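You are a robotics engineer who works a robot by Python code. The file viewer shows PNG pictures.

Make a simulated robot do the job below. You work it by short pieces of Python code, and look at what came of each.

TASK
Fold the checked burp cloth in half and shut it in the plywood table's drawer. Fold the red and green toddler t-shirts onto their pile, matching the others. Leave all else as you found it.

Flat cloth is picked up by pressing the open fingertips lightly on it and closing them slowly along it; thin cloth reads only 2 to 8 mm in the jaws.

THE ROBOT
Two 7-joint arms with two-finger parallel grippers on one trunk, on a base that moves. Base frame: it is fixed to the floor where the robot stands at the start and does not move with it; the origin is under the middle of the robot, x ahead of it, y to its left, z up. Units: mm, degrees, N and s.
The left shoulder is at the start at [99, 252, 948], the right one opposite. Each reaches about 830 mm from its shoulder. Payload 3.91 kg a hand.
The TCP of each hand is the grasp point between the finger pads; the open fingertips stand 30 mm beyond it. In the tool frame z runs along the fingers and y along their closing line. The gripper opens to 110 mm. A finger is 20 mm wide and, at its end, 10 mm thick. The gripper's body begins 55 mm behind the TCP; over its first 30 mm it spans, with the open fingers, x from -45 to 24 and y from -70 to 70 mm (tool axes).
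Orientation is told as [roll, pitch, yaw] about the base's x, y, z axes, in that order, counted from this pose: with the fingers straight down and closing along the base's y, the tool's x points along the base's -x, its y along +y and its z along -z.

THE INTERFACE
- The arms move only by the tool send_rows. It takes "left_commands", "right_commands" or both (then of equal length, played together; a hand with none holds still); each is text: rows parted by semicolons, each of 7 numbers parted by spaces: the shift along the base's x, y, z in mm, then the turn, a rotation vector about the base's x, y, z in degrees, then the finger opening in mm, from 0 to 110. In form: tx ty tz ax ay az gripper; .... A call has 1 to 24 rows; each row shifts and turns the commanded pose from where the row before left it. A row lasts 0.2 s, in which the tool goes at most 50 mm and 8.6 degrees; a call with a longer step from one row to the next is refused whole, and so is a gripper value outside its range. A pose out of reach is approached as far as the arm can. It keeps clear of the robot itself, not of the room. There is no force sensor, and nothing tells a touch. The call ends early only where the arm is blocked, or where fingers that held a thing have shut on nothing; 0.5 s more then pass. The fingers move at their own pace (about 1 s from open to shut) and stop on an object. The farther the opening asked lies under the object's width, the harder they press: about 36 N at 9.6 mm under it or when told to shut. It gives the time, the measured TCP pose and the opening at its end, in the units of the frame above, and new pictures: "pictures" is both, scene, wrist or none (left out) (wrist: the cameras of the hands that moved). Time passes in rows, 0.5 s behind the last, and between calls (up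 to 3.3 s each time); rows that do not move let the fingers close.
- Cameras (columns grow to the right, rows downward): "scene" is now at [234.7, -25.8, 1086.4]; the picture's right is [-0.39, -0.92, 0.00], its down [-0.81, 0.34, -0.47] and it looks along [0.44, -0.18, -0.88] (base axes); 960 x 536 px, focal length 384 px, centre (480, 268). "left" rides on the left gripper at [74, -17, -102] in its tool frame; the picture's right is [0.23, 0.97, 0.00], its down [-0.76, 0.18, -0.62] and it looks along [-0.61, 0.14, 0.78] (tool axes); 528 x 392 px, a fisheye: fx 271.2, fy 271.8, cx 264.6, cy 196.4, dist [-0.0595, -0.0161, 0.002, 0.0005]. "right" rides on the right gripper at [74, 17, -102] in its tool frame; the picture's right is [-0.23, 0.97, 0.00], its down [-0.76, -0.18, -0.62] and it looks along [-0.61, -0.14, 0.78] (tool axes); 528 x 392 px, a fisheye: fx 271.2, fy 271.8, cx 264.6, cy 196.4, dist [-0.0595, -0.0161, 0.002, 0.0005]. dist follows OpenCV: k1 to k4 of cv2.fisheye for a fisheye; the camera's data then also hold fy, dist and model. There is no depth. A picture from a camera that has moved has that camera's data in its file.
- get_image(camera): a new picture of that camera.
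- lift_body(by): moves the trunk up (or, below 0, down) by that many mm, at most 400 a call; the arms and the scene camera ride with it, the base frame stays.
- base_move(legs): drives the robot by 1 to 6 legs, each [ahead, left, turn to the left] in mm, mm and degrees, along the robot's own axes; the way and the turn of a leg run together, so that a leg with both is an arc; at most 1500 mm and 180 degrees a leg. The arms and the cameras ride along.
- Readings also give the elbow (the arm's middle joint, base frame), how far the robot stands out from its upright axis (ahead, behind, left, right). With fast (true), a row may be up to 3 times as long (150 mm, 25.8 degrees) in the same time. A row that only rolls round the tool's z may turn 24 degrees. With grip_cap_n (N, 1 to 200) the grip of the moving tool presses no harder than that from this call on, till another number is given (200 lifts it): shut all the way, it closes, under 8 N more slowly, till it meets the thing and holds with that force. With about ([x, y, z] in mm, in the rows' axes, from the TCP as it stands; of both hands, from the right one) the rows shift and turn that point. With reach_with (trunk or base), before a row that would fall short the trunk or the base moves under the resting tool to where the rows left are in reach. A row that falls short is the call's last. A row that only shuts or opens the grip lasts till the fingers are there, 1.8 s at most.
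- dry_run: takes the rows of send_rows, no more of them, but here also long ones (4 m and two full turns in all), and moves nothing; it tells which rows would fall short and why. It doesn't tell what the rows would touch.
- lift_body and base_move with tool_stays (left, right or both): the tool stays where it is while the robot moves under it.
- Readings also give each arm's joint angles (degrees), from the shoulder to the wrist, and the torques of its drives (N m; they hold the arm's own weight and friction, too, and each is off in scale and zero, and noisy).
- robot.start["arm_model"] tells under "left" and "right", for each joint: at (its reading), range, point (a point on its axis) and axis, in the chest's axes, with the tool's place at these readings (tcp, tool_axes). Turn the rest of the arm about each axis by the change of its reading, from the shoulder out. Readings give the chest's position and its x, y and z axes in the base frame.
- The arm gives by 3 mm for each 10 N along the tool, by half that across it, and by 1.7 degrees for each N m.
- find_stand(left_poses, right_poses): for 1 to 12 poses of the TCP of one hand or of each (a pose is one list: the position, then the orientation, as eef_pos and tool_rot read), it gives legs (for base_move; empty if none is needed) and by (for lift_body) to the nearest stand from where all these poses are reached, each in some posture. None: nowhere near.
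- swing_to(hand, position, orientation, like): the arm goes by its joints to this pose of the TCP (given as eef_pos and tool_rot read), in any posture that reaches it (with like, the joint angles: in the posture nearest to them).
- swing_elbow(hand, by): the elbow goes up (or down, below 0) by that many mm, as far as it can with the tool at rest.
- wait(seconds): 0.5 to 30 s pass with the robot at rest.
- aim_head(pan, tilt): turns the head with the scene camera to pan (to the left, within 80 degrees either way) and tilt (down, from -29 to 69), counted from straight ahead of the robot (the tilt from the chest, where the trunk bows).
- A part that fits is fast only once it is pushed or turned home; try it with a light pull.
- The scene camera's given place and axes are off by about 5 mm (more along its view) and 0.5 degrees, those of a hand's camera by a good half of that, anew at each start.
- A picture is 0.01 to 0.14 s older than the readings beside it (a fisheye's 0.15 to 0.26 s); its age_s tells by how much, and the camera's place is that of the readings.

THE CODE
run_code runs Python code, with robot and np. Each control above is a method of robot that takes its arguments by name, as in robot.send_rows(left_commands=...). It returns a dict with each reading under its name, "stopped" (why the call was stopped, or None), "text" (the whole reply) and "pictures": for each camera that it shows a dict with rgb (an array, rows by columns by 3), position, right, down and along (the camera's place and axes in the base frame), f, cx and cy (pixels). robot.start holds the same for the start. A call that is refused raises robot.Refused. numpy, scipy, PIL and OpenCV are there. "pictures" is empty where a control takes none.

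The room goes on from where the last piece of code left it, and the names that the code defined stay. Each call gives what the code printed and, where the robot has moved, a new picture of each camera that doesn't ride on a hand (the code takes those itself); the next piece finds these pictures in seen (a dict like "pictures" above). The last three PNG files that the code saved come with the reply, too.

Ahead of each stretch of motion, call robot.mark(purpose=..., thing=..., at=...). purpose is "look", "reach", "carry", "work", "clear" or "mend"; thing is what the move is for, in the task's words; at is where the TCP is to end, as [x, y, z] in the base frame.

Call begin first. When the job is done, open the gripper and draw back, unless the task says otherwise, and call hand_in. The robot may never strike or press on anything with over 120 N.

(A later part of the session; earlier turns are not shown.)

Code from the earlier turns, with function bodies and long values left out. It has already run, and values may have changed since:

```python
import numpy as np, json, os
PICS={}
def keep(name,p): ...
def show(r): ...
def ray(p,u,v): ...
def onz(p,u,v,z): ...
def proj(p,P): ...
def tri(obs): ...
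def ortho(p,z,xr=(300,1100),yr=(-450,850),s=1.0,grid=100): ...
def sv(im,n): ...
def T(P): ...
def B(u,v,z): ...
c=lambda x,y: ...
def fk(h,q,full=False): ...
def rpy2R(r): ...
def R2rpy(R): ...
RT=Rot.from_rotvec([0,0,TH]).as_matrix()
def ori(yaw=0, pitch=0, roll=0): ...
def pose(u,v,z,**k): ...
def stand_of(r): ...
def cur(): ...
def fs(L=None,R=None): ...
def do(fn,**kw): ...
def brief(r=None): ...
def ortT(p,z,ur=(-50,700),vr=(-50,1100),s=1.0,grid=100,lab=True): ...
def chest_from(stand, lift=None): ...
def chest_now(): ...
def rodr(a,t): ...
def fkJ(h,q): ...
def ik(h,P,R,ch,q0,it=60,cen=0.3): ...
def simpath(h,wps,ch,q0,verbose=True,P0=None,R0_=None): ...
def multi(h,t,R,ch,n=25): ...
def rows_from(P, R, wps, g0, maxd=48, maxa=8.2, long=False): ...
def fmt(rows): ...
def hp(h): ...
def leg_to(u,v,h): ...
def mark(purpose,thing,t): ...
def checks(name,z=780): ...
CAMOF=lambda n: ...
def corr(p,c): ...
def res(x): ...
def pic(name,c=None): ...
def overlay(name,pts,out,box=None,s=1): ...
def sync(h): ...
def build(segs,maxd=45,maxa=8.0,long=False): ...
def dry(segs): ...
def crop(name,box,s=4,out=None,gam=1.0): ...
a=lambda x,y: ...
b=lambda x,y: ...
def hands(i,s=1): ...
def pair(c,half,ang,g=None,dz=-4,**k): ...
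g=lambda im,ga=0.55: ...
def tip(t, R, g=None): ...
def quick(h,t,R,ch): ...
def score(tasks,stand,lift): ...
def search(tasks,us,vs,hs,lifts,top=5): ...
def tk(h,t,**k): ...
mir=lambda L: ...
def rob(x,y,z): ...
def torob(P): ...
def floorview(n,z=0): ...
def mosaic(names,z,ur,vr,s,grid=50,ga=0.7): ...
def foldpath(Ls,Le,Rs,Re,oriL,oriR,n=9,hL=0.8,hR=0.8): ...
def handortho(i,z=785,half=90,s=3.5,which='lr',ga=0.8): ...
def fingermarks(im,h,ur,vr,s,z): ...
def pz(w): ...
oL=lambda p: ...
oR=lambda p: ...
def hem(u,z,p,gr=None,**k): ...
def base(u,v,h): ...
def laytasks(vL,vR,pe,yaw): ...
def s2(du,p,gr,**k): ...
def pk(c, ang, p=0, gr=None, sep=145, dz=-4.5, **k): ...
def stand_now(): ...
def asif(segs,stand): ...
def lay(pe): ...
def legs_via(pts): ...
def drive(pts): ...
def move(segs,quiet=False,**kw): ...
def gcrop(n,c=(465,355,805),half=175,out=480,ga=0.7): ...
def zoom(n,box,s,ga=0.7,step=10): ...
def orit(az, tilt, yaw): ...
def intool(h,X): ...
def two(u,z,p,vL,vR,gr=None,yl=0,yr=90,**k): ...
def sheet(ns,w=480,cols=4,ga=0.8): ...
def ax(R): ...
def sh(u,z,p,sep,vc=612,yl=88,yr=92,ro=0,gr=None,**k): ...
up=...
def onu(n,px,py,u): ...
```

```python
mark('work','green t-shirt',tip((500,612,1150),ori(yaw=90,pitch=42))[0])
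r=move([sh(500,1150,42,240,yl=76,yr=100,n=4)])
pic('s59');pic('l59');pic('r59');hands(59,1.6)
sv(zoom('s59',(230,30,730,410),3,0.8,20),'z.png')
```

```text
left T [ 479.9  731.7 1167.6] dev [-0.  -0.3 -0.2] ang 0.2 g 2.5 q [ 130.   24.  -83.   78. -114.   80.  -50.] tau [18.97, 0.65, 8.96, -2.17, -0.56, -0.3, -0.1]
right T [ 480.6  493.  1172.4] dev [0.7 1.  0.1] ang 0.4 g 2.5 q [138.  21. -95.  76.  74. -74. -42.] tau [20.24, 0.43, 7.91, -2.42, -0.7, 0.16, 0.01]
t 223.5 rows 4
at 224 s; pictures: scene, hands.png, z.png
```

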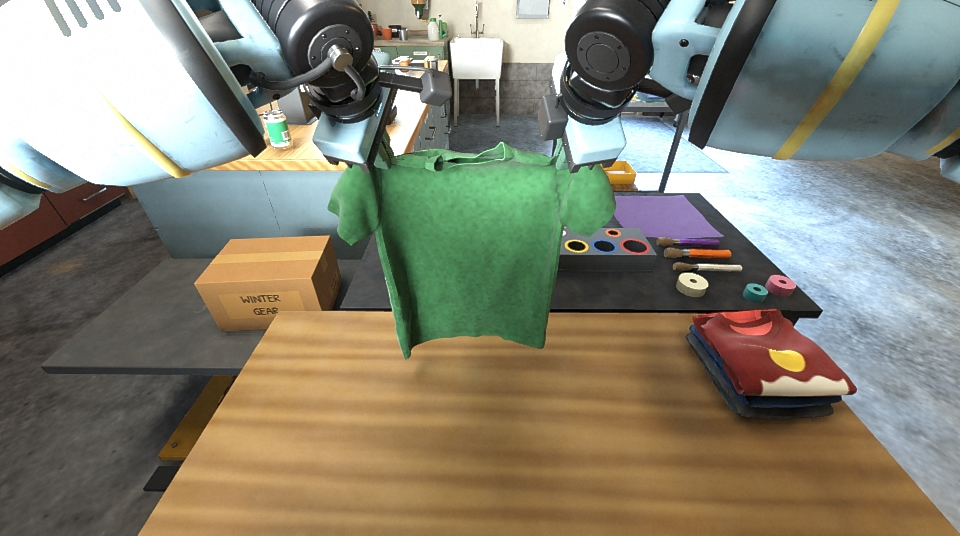

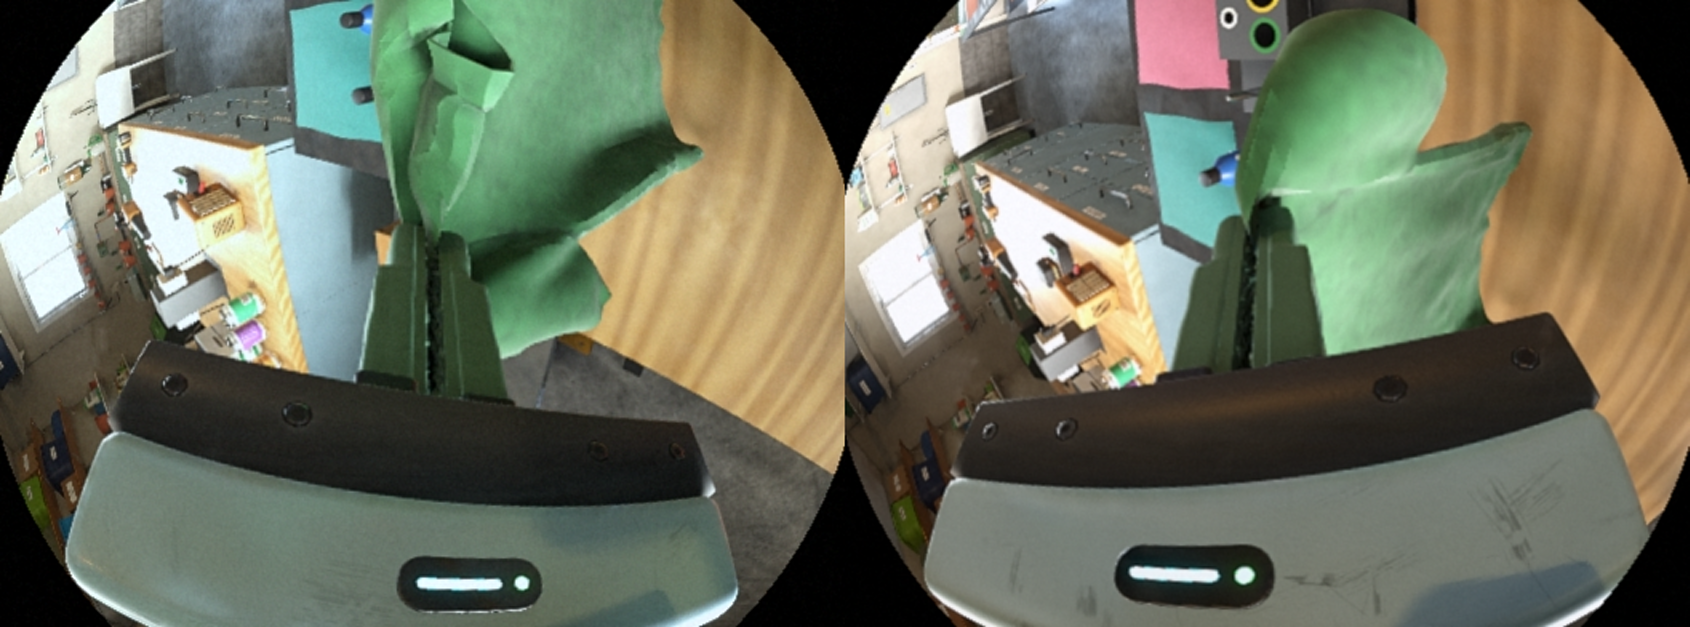

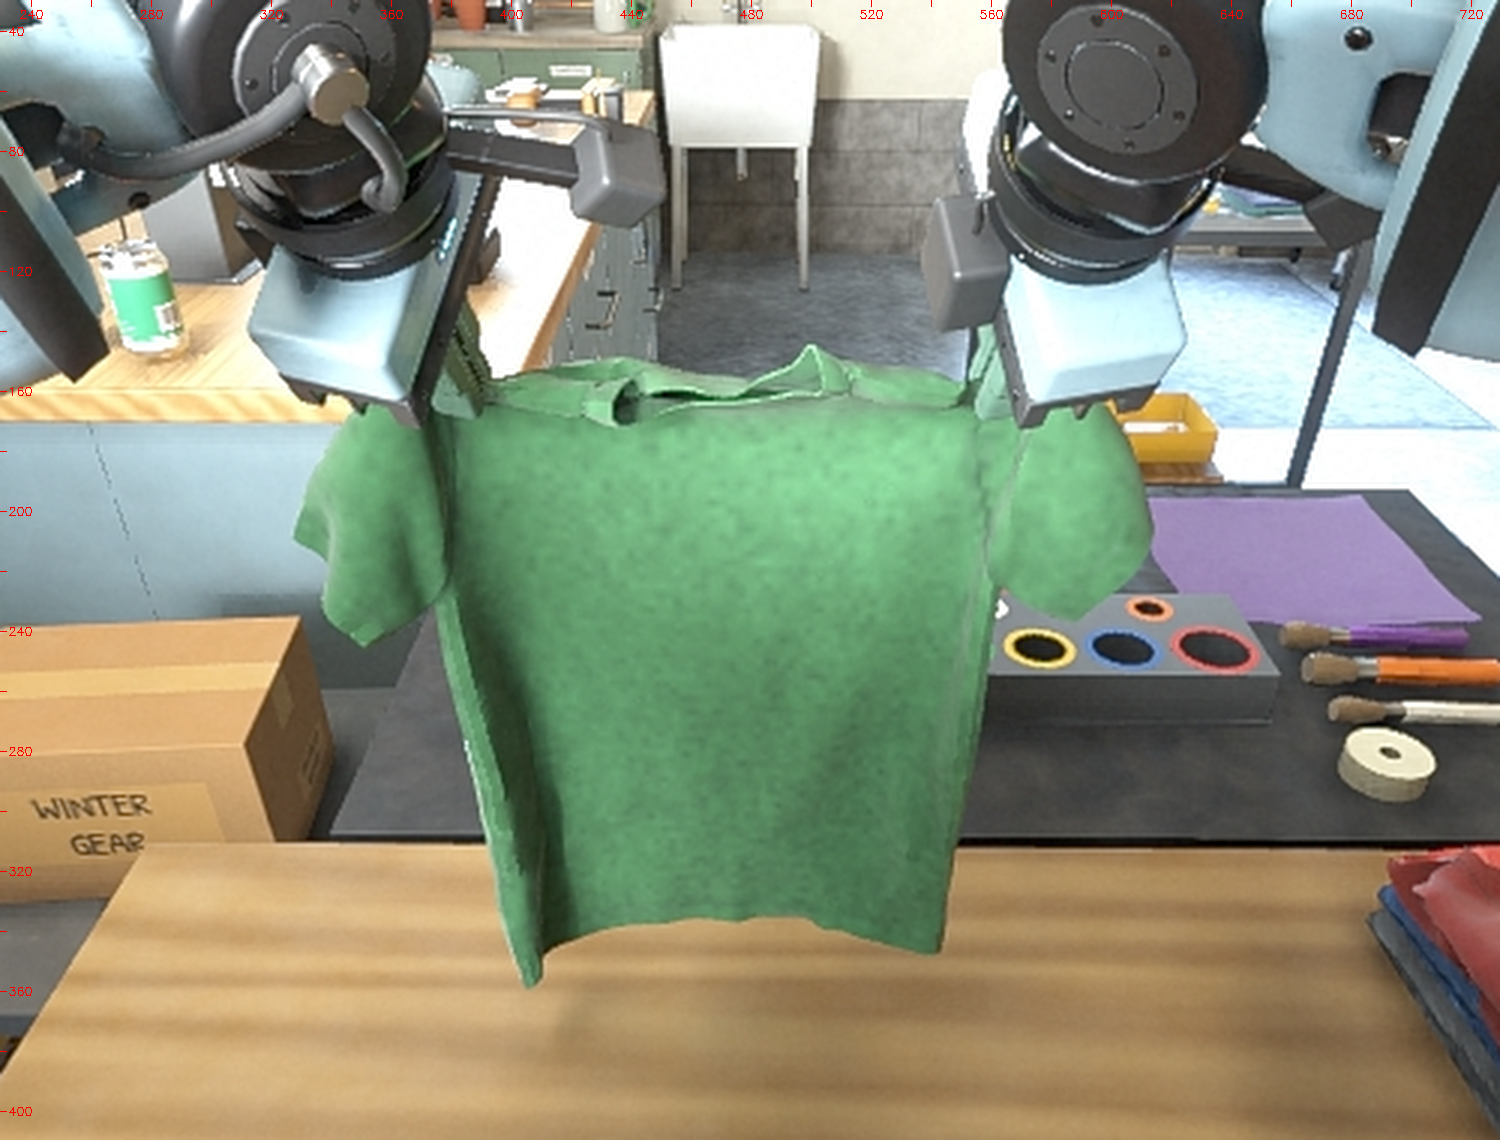

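```python
k=dict(yl=80,yr=98)
lay_=[sh(540,1135,44,231,638,n=4,**k),sh(522,1108,43,230,633,n=1,**k),sh(470,1094,41,230,614,n=2,**k),sh(420,1068,39,230,606,n=2,**k),sh(355,1015,36,230,606,n=2,**k),
      sh(285,935,32,230,606,yl=83,yr=96),sh(205,848,27,230,606,yl=86,yr=93),sh(160,815,25,230,606,n=2),sh(128,800,24,229,606,n=2)]
dry(lay_)
mark('work','green t-shirt',tip((128,606,800),ori(yaw=90,pitch=24))[0])
r=move(lay_)
do('aim_head',pan=0,tilt=56)
pic('s60');pic('l60');pic('r60');hands(60,1.6)
sv(mosaic(['s60'],785,(0,560),(330,900),1.8,50,0.7),'ort.png')
```

```text
DRY every row is in reach
left T [114.8 720.6 823. ] dev [-1.   0.1  0.1] ang 0.1 g 2.5 q [  94.   34. -106.  142. -146.   96.   18.] tau [10.37, 0.68, 6.59, 3.46, -0.08, 0.29, -0.07]
right T [116.  492.  827.1] dev [ 0.2  0.5 -0.3] ang 0.2 g 2.5 q [ 109.   26. -119.  141.   39.  -89.   31.] tau [12.23, 0.28, 5.99, 3.25, -0.17, -0.3, -0.03]
t 228.8 rows 21
at 230 s; pictures: scene, hands.png, ort.png
```

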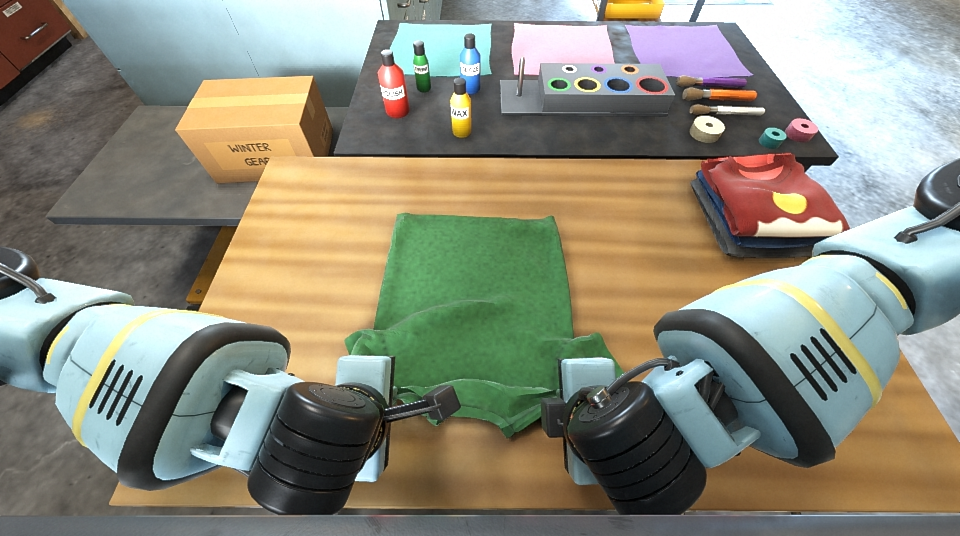

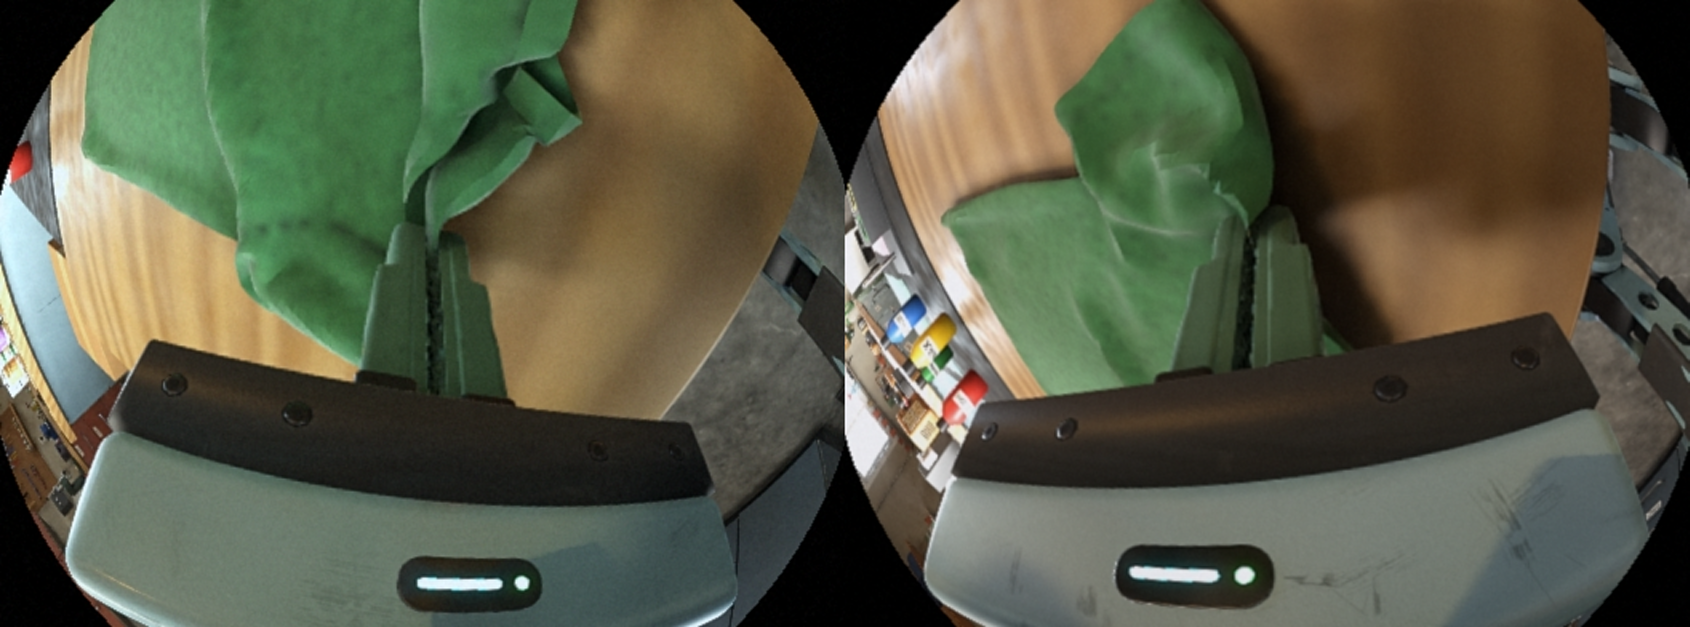

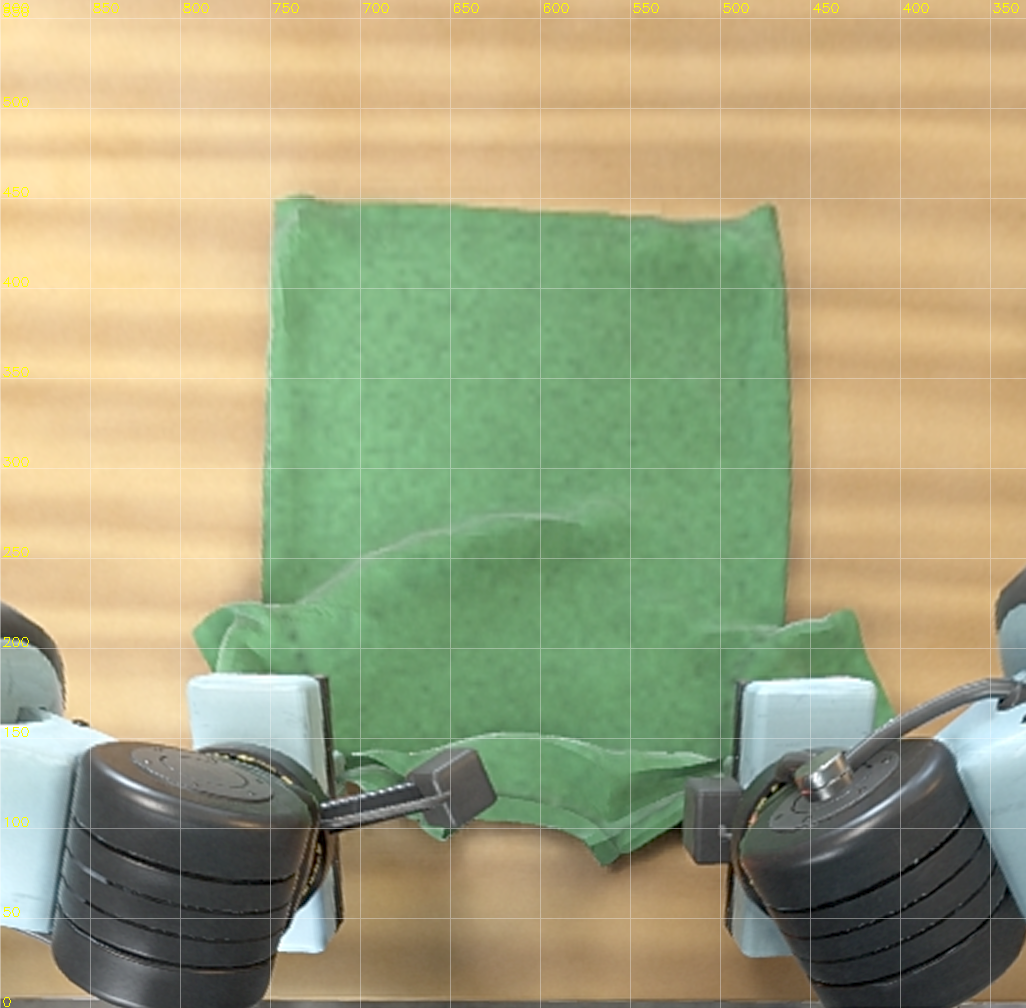

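```python
sv(zoom('s60',(330,190,640,450),4.5,0.9,10),'z.png')
pull=[sh(102,797,13,229,606,n=3)]
rel=[sh(96,797,11,231,606,gr=22,n=2),sh(62,801,3,240,606,gr=24,n=3),sh(62,850,2,250,606,gr=36,n=2)]
dry(pull+rel)
```

```text
DRY left hand would fall short: row 4 (row 4: joint 4 at its end (1 is at the shoulder); short by 33.0 mm and 1.0 degrees; the last pose is in reach with the trunk moved by 50.0 mm; with reach_with the robot looks for a place from which the rows are in reach)
right hand would fall short: row 4 (row 4: joint 4 at its end (1 is at the shoulder); short by 24.0 mm and 0.0 degrees; the last pose is in reach with the trunk moved by 50.0 mm; with reach_with the robot looks for a place from which the rows are in reach)
at 230 s; pictures: scene, z.png
```

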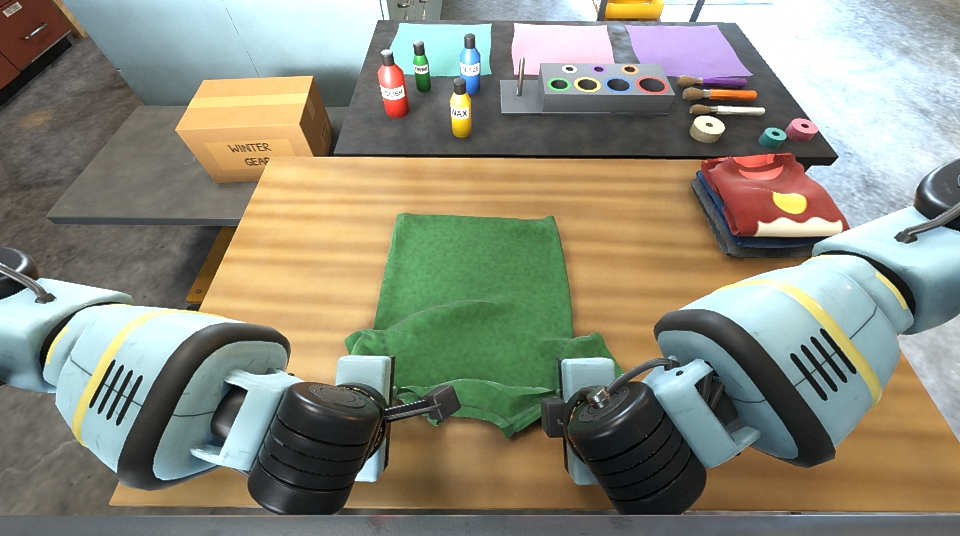

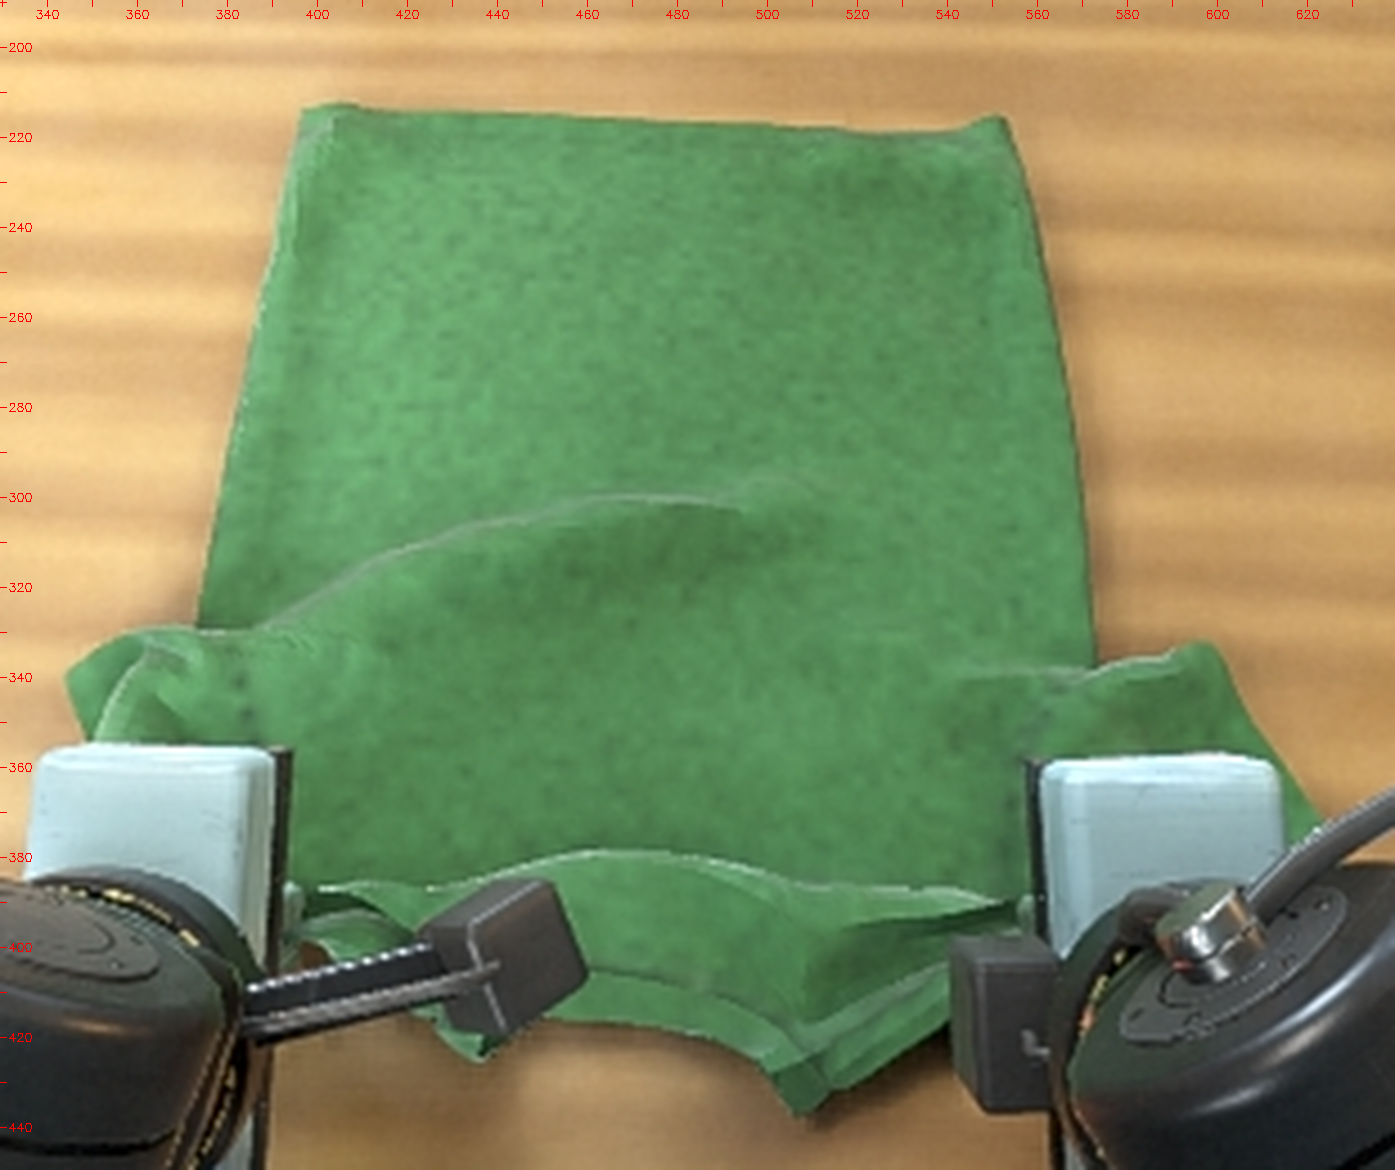

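```python
pull=[sh(106,797,8,229,606,n=3)]
rel=[sh(102,797,5,231,606,gr=22,n=2),sh(70,801,-8,244,606,gr=24,n=3),sh(85,850,-6,280,606,gr=36,n=2),sh(140,900,0,400,606,gr=40,n=2)]
dry(pull+rel)
```

```text
DRY every row is in reach
at 230 s; pictures: scene
```

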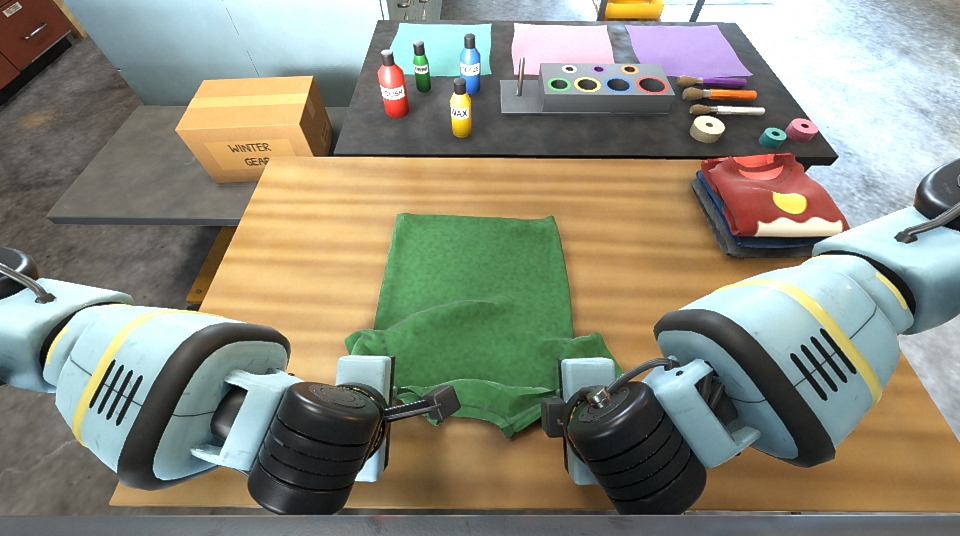

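```python
mark('work','green t-shirt',tip((106,606,797),ori(yaw=90,pitch=8))[0])
rel[-1]=sh(130,890,0,430,606,gr=40,n=2)
r=move(pull,quiet=True)
if r:
    mark('clear','green t-shirt',tip((130,391,890),ori(yaw=90))[0])
    r=move(rel)
pic('s61');pic('l61');pic('r61');hands(61,1.6)
sv(mosaic(['s61'],785,(0,500),(310,910),2.2,50,0.8),'ort.png')
```

```text
left T [130.1 821.6 915.5] dev [0.1 0.6 0. ] ang 0.3 g 40.3 q [106.  59. -88. 140. -98.  90. -11.] tau [10.95, 1.54, 7.41, 0.36, 0.15, 0.2, -0.06]
right T [129.9 391.2 920.5] dev [-0.1  0.2  0.5] ang 0.3 g 38.6 q [ 123.   55. -105.  140.   85.  -81.   -7.] tau [11.26, -0.99, 6.34, 0.65, -0.07, -0.2, 0.06]
t 233.8 rows 10
at 234 s; pictures: scene, hands.png, ort.png
```

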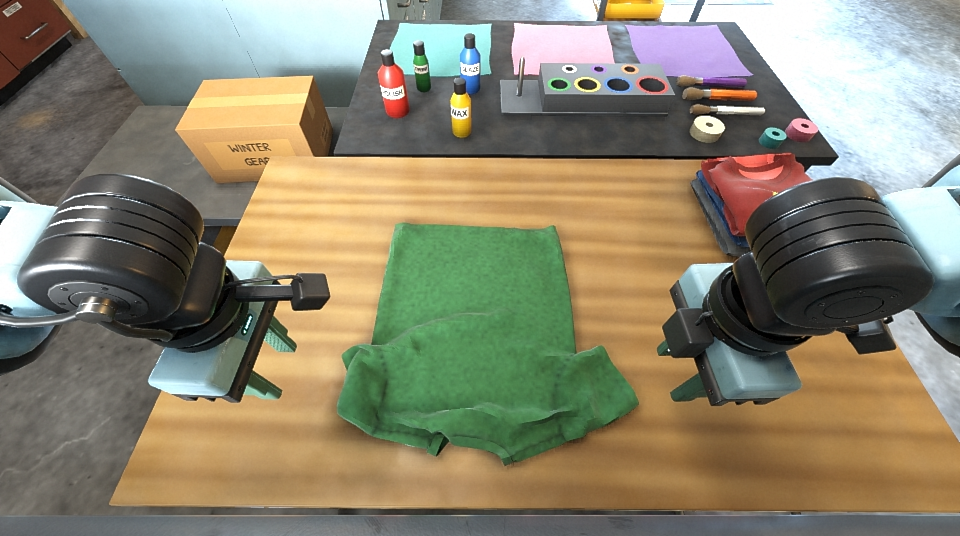

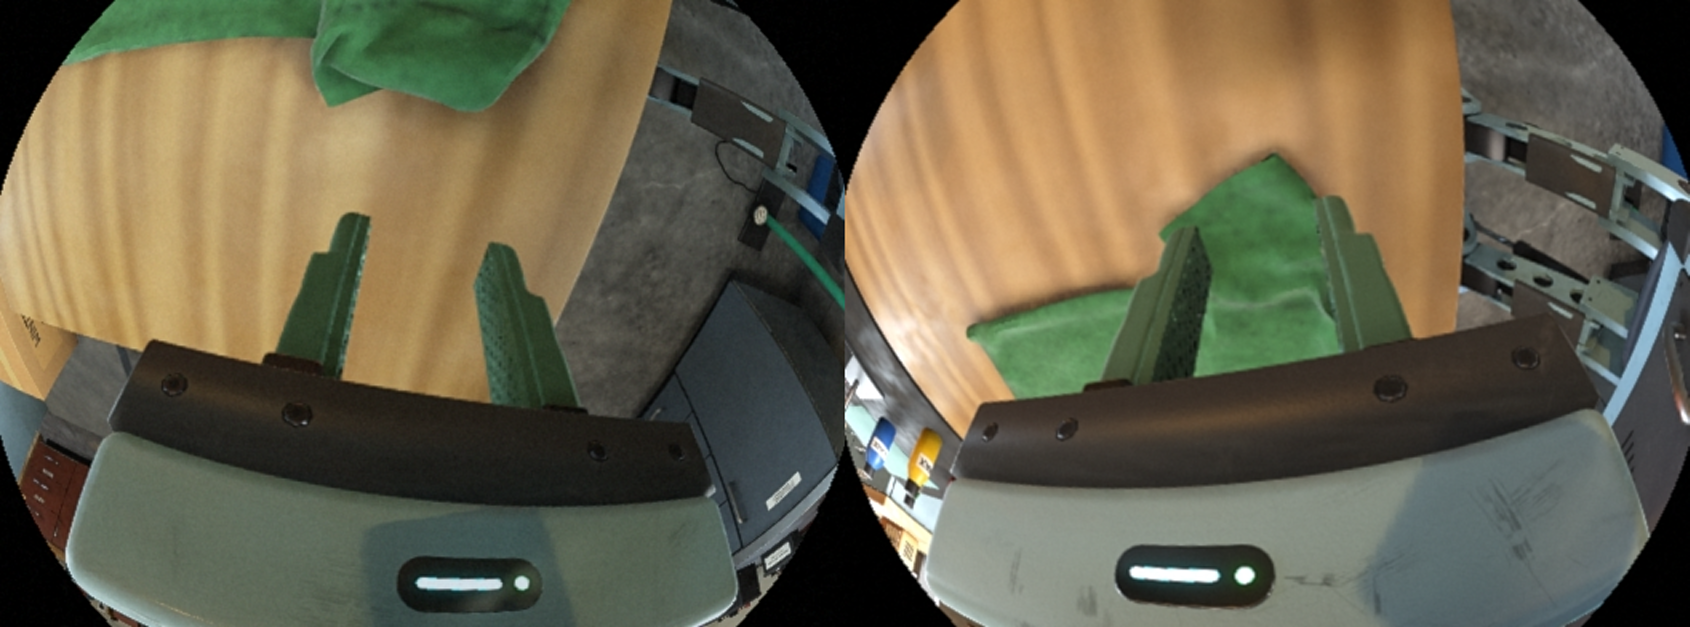

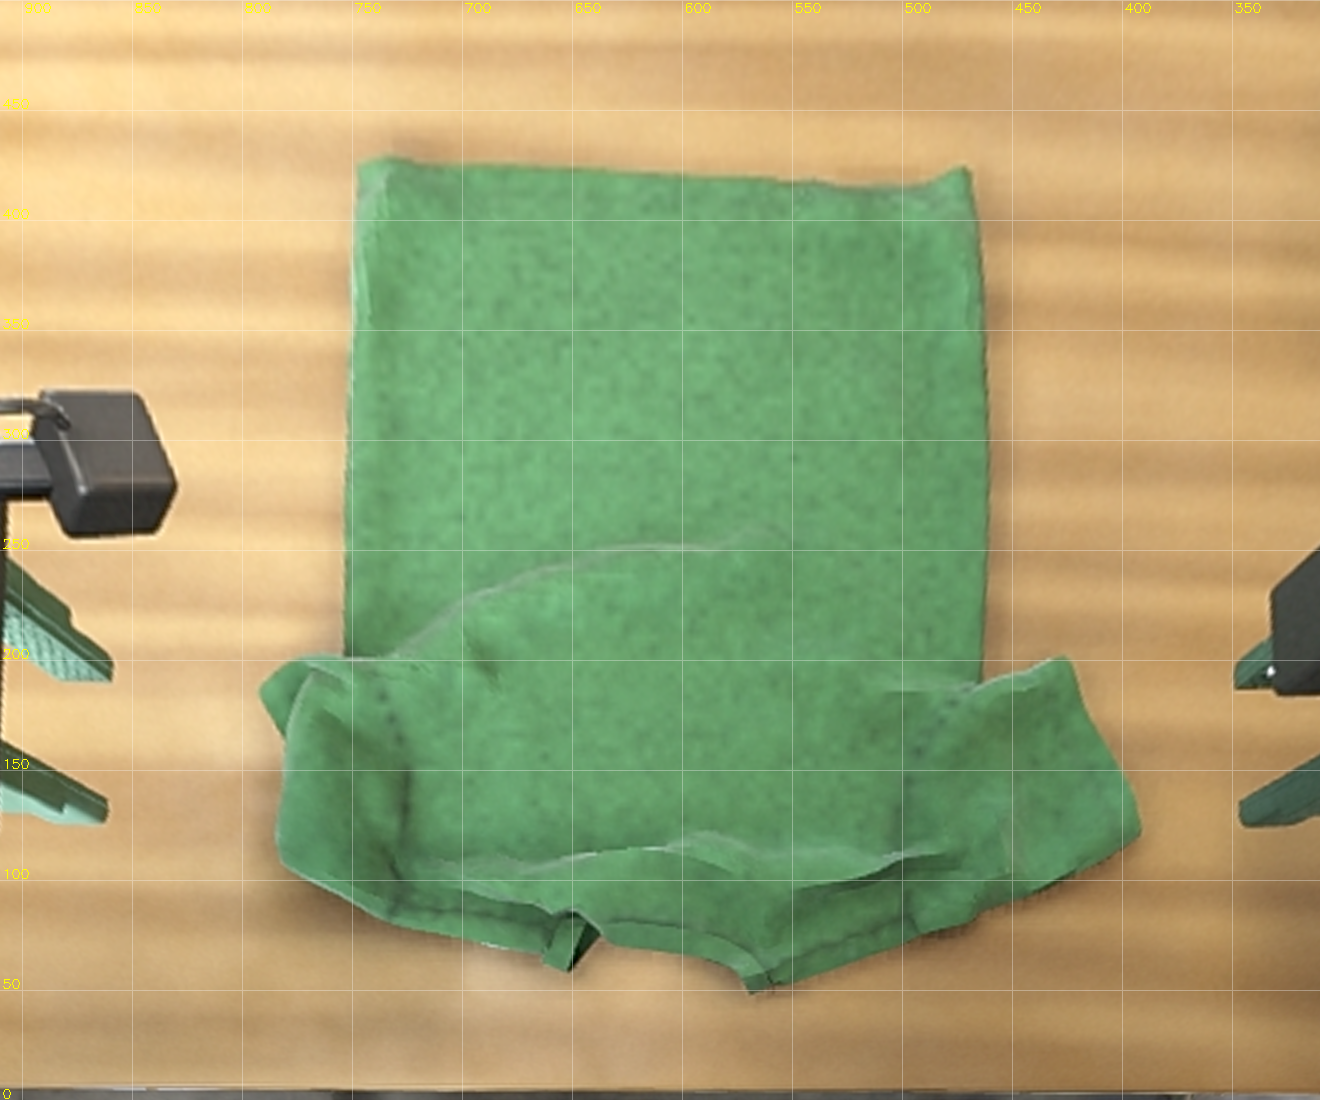

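```python
for nm,obs in [('slvL top',[('s61',338,411),('l61',301,69)]),('cuffL bot',[('s61',342,356),('l61',206,66)]),('cuffR top',[('s61',639,403),('r61',268,97)]),('hemR',[('s61',554,226),('r61',76,206)])]:
    X,e=tri(obs); print(nm,T(X).round(),e)
def sidefold(side,near,ns,ne,fs_,fe,rn=26,rf=28,pf=20,pn=0,yn=0,n=8):
    # side=+1 left flap, -1 right flap; near = 'L' or 'R' hand that takes the sleeve
    on=lambda f:ori(yaw=yn,roll=side*(-3+(rn+3)*f),pitch=pn*f); of=lambda f:ori(yaw=0,roll=side*(-3+(rf+3)*f),pitch=8+(pf-8)*f)
    if near=='L': return [dict(L=tip(np.array(ns)+[0,0,70],on(0)),R=tip(np.array(fs_)+[0,0,70],of(0))),dict(L=tip(ns,on(0)),R=tip(fs_,of(0)))]+foldpath(ns,ne,fs_,fe,on,of,n=n)
    return [dict(R=tip(np.array(ns)+[0,0,70],on(0)),L=tip(np.array(fs_)+[0,0,70],of(0))),dict(R=tip(ns,on(0)),L=tip(fs_,of(0)))]+foldpath(fs_,fe,ns,ne,of,on,n=n)
for near in 'LR':
    A=sidefold(1,near,(122,757,780),(122,645,802),(410,724,780),(410,668,800),n=4)
    print('left fold near',near,end=' '); dry(A)
    A=sidefold(-1,near,(125,418,780),(125,616,802),(405,492,780),(405,548,800),n=4)
    print('right fold near',near,end=' '); dry(A)
```

```text
slvL top [110. 781. 786.] [0.7, 0.7]
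cuffL bot [197. 801. 754.] [1.4, 1.4]
cuffR top [125. 392. 785.] [3.1, 3.1]
hemR [425. 469. 784.] [1.8, 1.8]
left fold near L DRY right hand would fall short: row 1, 2, 3 (row 1: the arm would meet the robot's body; short by 32.0 mm and 7.0 degrees; another posture of the arm reaches the last pose; with reach_with the robot looks for a place from which the rows are in reach)
right fold near L DRY left hand would fall short: row 1, 2 (row 1: the arm would meet the robot's body; short by 15.0 mm and 3.0 degrees; another posture of the arm reaches the last pose; with reach_with the robot looks for a place from which the rows are in reach)
left fold near R DRY every row is in reach
right fold near R DRY left hand would fall short: row 1, 2, 3 (row 1: the arm would meet the robot's body; short by 19.0 mm and 4.0 degrees; another posture of the arm reaches the last pose; with reach_with the robot looks for a place from which the rows are in reach)
at 234 s; pictures: scene
```

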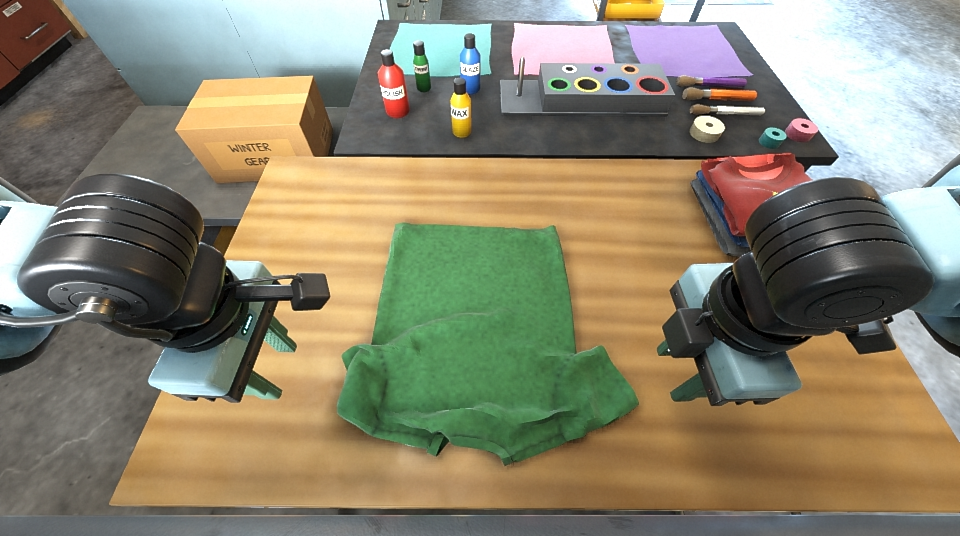

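```python
RLf=ori(yaw=0,roll=-3,pitch=6); RRn=ori(yaw=0,roll=-3,pitch=0)
segs=[dict(L=tip((330,775,880),ori(yaw=35,pitch=5),38),R=tip((120,620,885),ori(yaw=38),40)),
      dict(L=tip((408,744,830),RLf,36),R=tip((125,777,835),RRn,40))]
mark('reach','green t-shirt',tip((125,777,835),RRn)[0])
r=move(segs)
pic('s62');pic('l62');pic('r62')
hands(62,1.8)
handortho(62,785,100,3.5)
```

```text
STOPPED None ["right hand out of reach, approached as far as the arm can: row 12 (row 12: the arm would meet the robot's body; short by 18.0 mm and 4.0 degrees)"]
t 236.7 stopped None
left T [404.5 745.4 859.6] z [ 0.11 -0.05 -0.99] y [ 0.    1.   -0.05] g 37.2 q [106.1, 25.8, -90.0, 75.6, -100.6, 77.1, -129.5] elb [ 166.  971. 1087.] tau [19.47, 1.76, 8.43, 0.57, 0.08, -0.06, -0.02]
right T [124.9 761.8 870.7] z [ 0.   -0.05 -1.  ] y [-0.07  1.   -0.05] g 38.6 q [112.2, -16.4, -100.9, 87.0, 87.0, -82.9, 100.0] elb [ 169.  471. 1115.] tau [14.31, -0.82, 8.78, 0.74, -0.06, -0.02, -0.01]
base [-201.  600.] head 0.2 chest [-159.  600. 1151.] tilt 26.2 trunk [-407.0, 108.0] out [650.0, 290.0, 440.0, 320.0] head [0.0, 56.0]
at 237 s; pictures: scene, hands.png, ho.png
```

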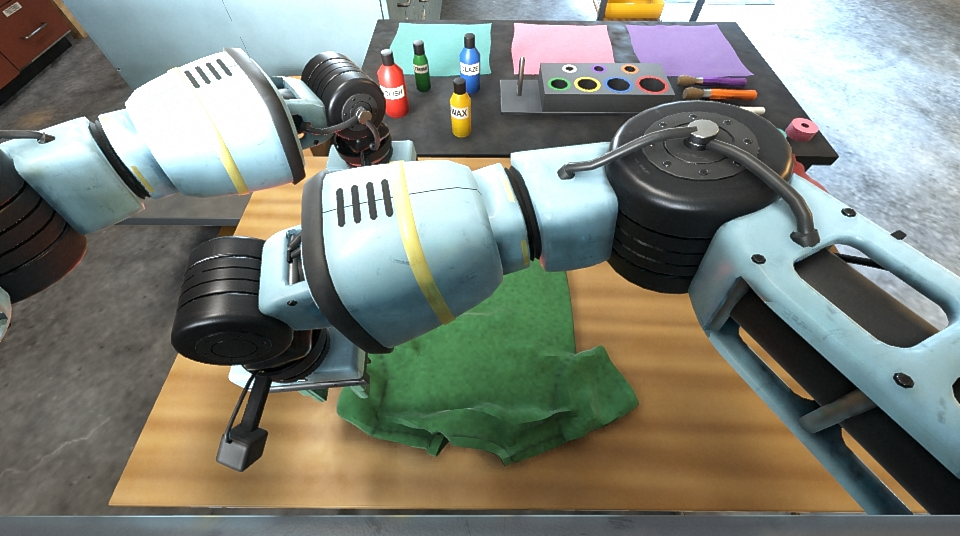

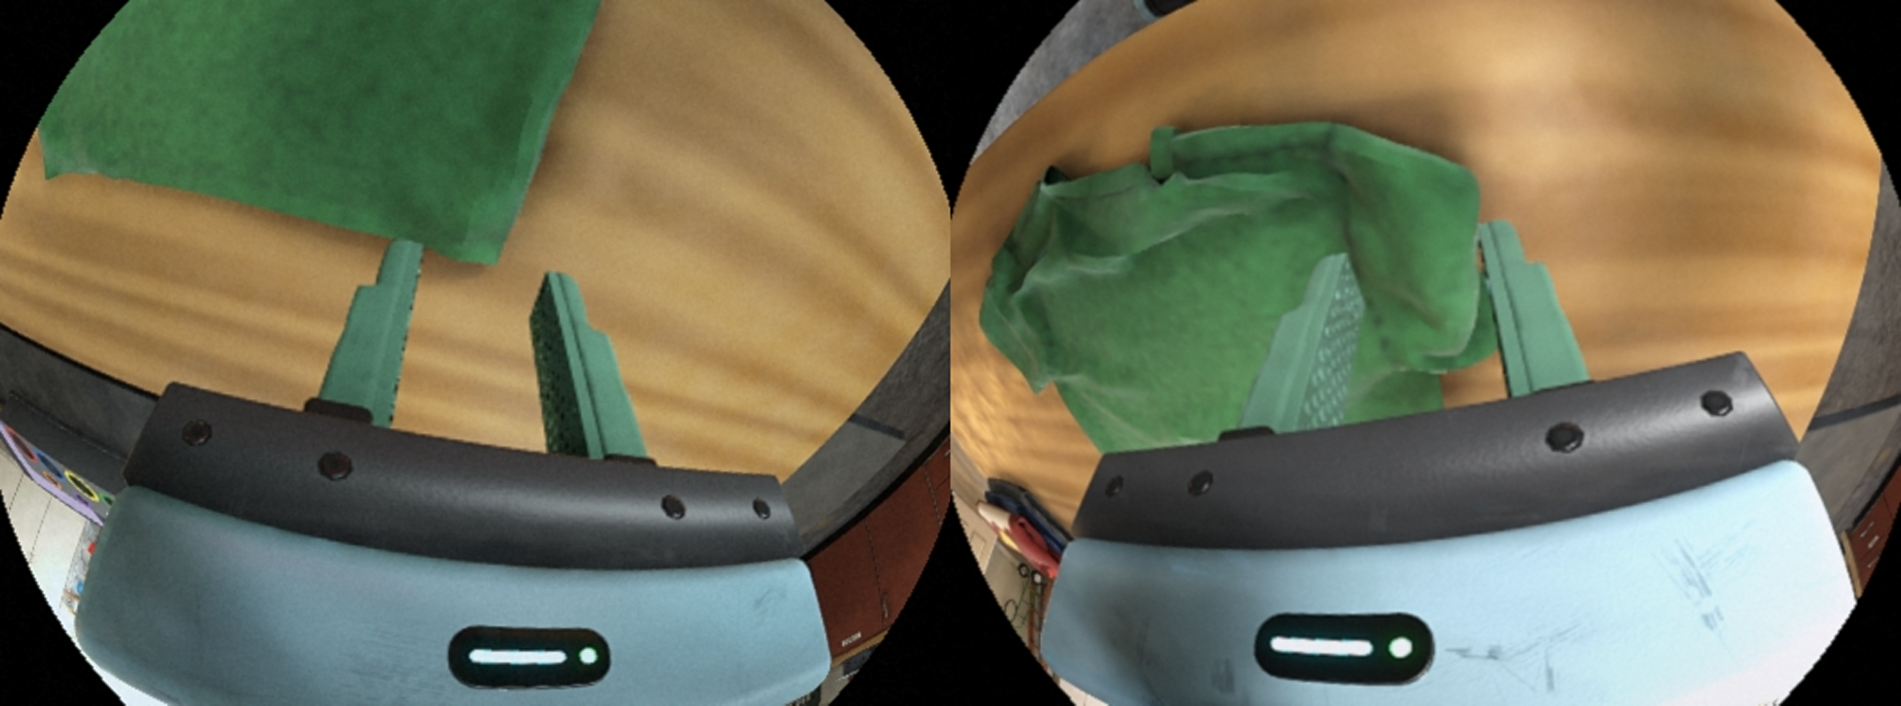

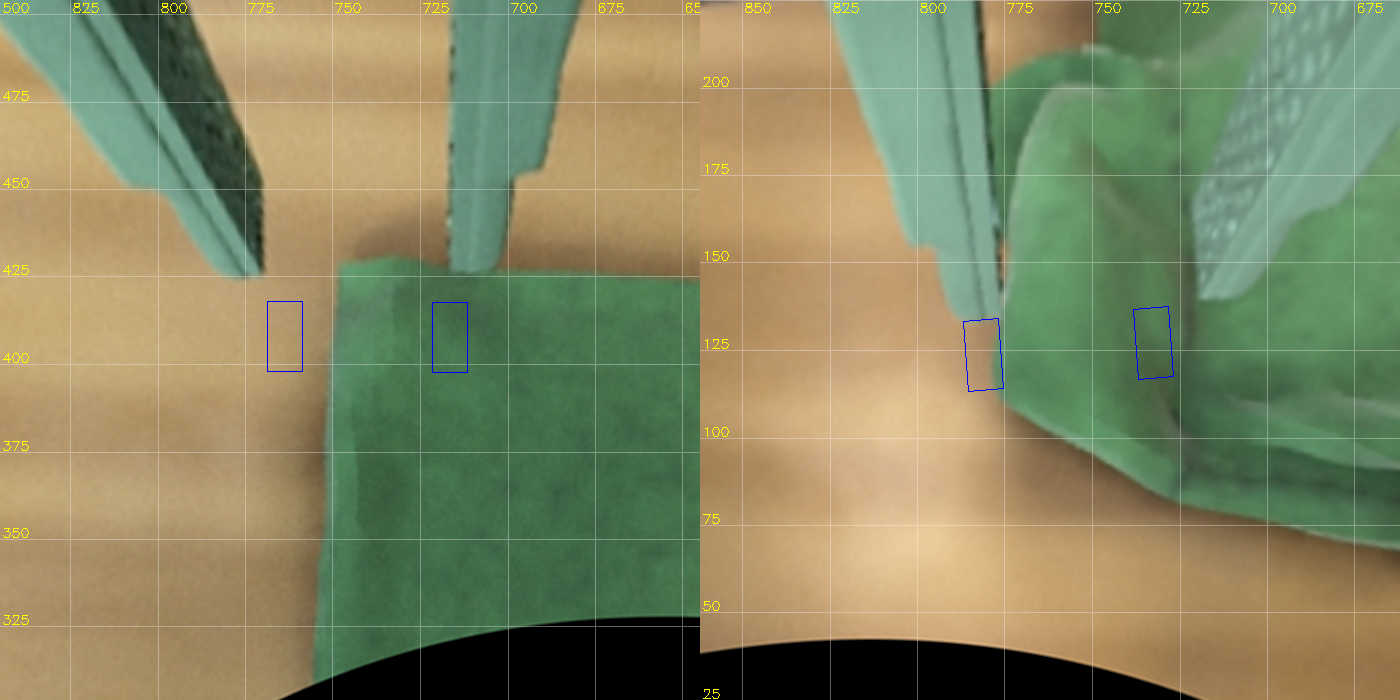

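```python
def LF(pl,rl,rr,pr,vn=773):
    RLf=ori(yaw=0,roll=rl,pitch=pl); RRn=ori(yaw=0,roll=rr,pitch=pr)
    return [dict(L=tip((411,745,800),RLf,36),R=tip((124,vn,810),RRn,40)),dict(L=tip((411,745,777),RLf,36),R=tip((124,vn,782),RRn,40))]
for a_ in [(6,-3,-3,0),(0,-3,-3,0),(6,-3,0,0),(2,-3,0,4),(0,-3,2,5)]:
    print(a_,end=' '); dry(LF(*a_))
```

```text
(6, -3, -3, 0) DRY every row is in reach
(0, -3, -3, 0) DRY every row is in reach
(6, -3, 0, 0) DRY every row is in reach
(2, -3, 0, 4) DRY every row is in reach
(0, -3, 2, 5) DRY every row is in reach
at 237 s; pictures: scene
```

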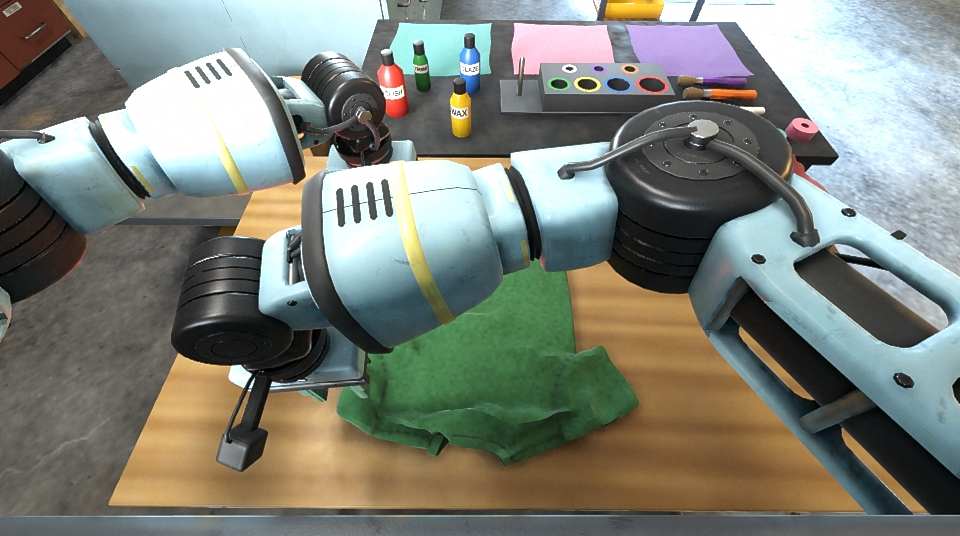

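```python
RLf=ori(yaw=0,roll=-3,pitch=2); RRn=ori(yaw=0,roll=-3.5,pitch=1)
tl=np.array([413,745.5,776.5]); tr=np.array([124,774,781.5])
mark('reach','green t-shirt',tip(tr,RRn)[0])
r=move([dict(L=tip(tl+[0,0,22],RLf,34),R=tip(tr+[0,0,28],RRn,40),n=2),dict(L=tip(tl,RLf,34),R=tip(tr,RRn,40),n=3)])
pic('l63');pic('r63');hands(63,1.6)
```

```text
left T [411.6 746.9 809.6] dev [-0.3 -0.2  3.2] ang 0.1 g 34.2 q [ 102.   21.  -91.   64.  -99.   75. -136.] tau [17.42, 0.18, 6.34, -0.14, 0.16, -0.12, -0.08]
right T [122.6 776.6 814. ] dev [-0.9  0.8  2.6] ang 0.3 g 38.6 q [ 93. -18. -94.  79.  67. -93.  99.] tau [10.89, -5.04, 5.86, 2.31, 0.3, 0.03, 0.02]
t 238.7 rows 5
at 239 s; pictures: scene, hands.png
```

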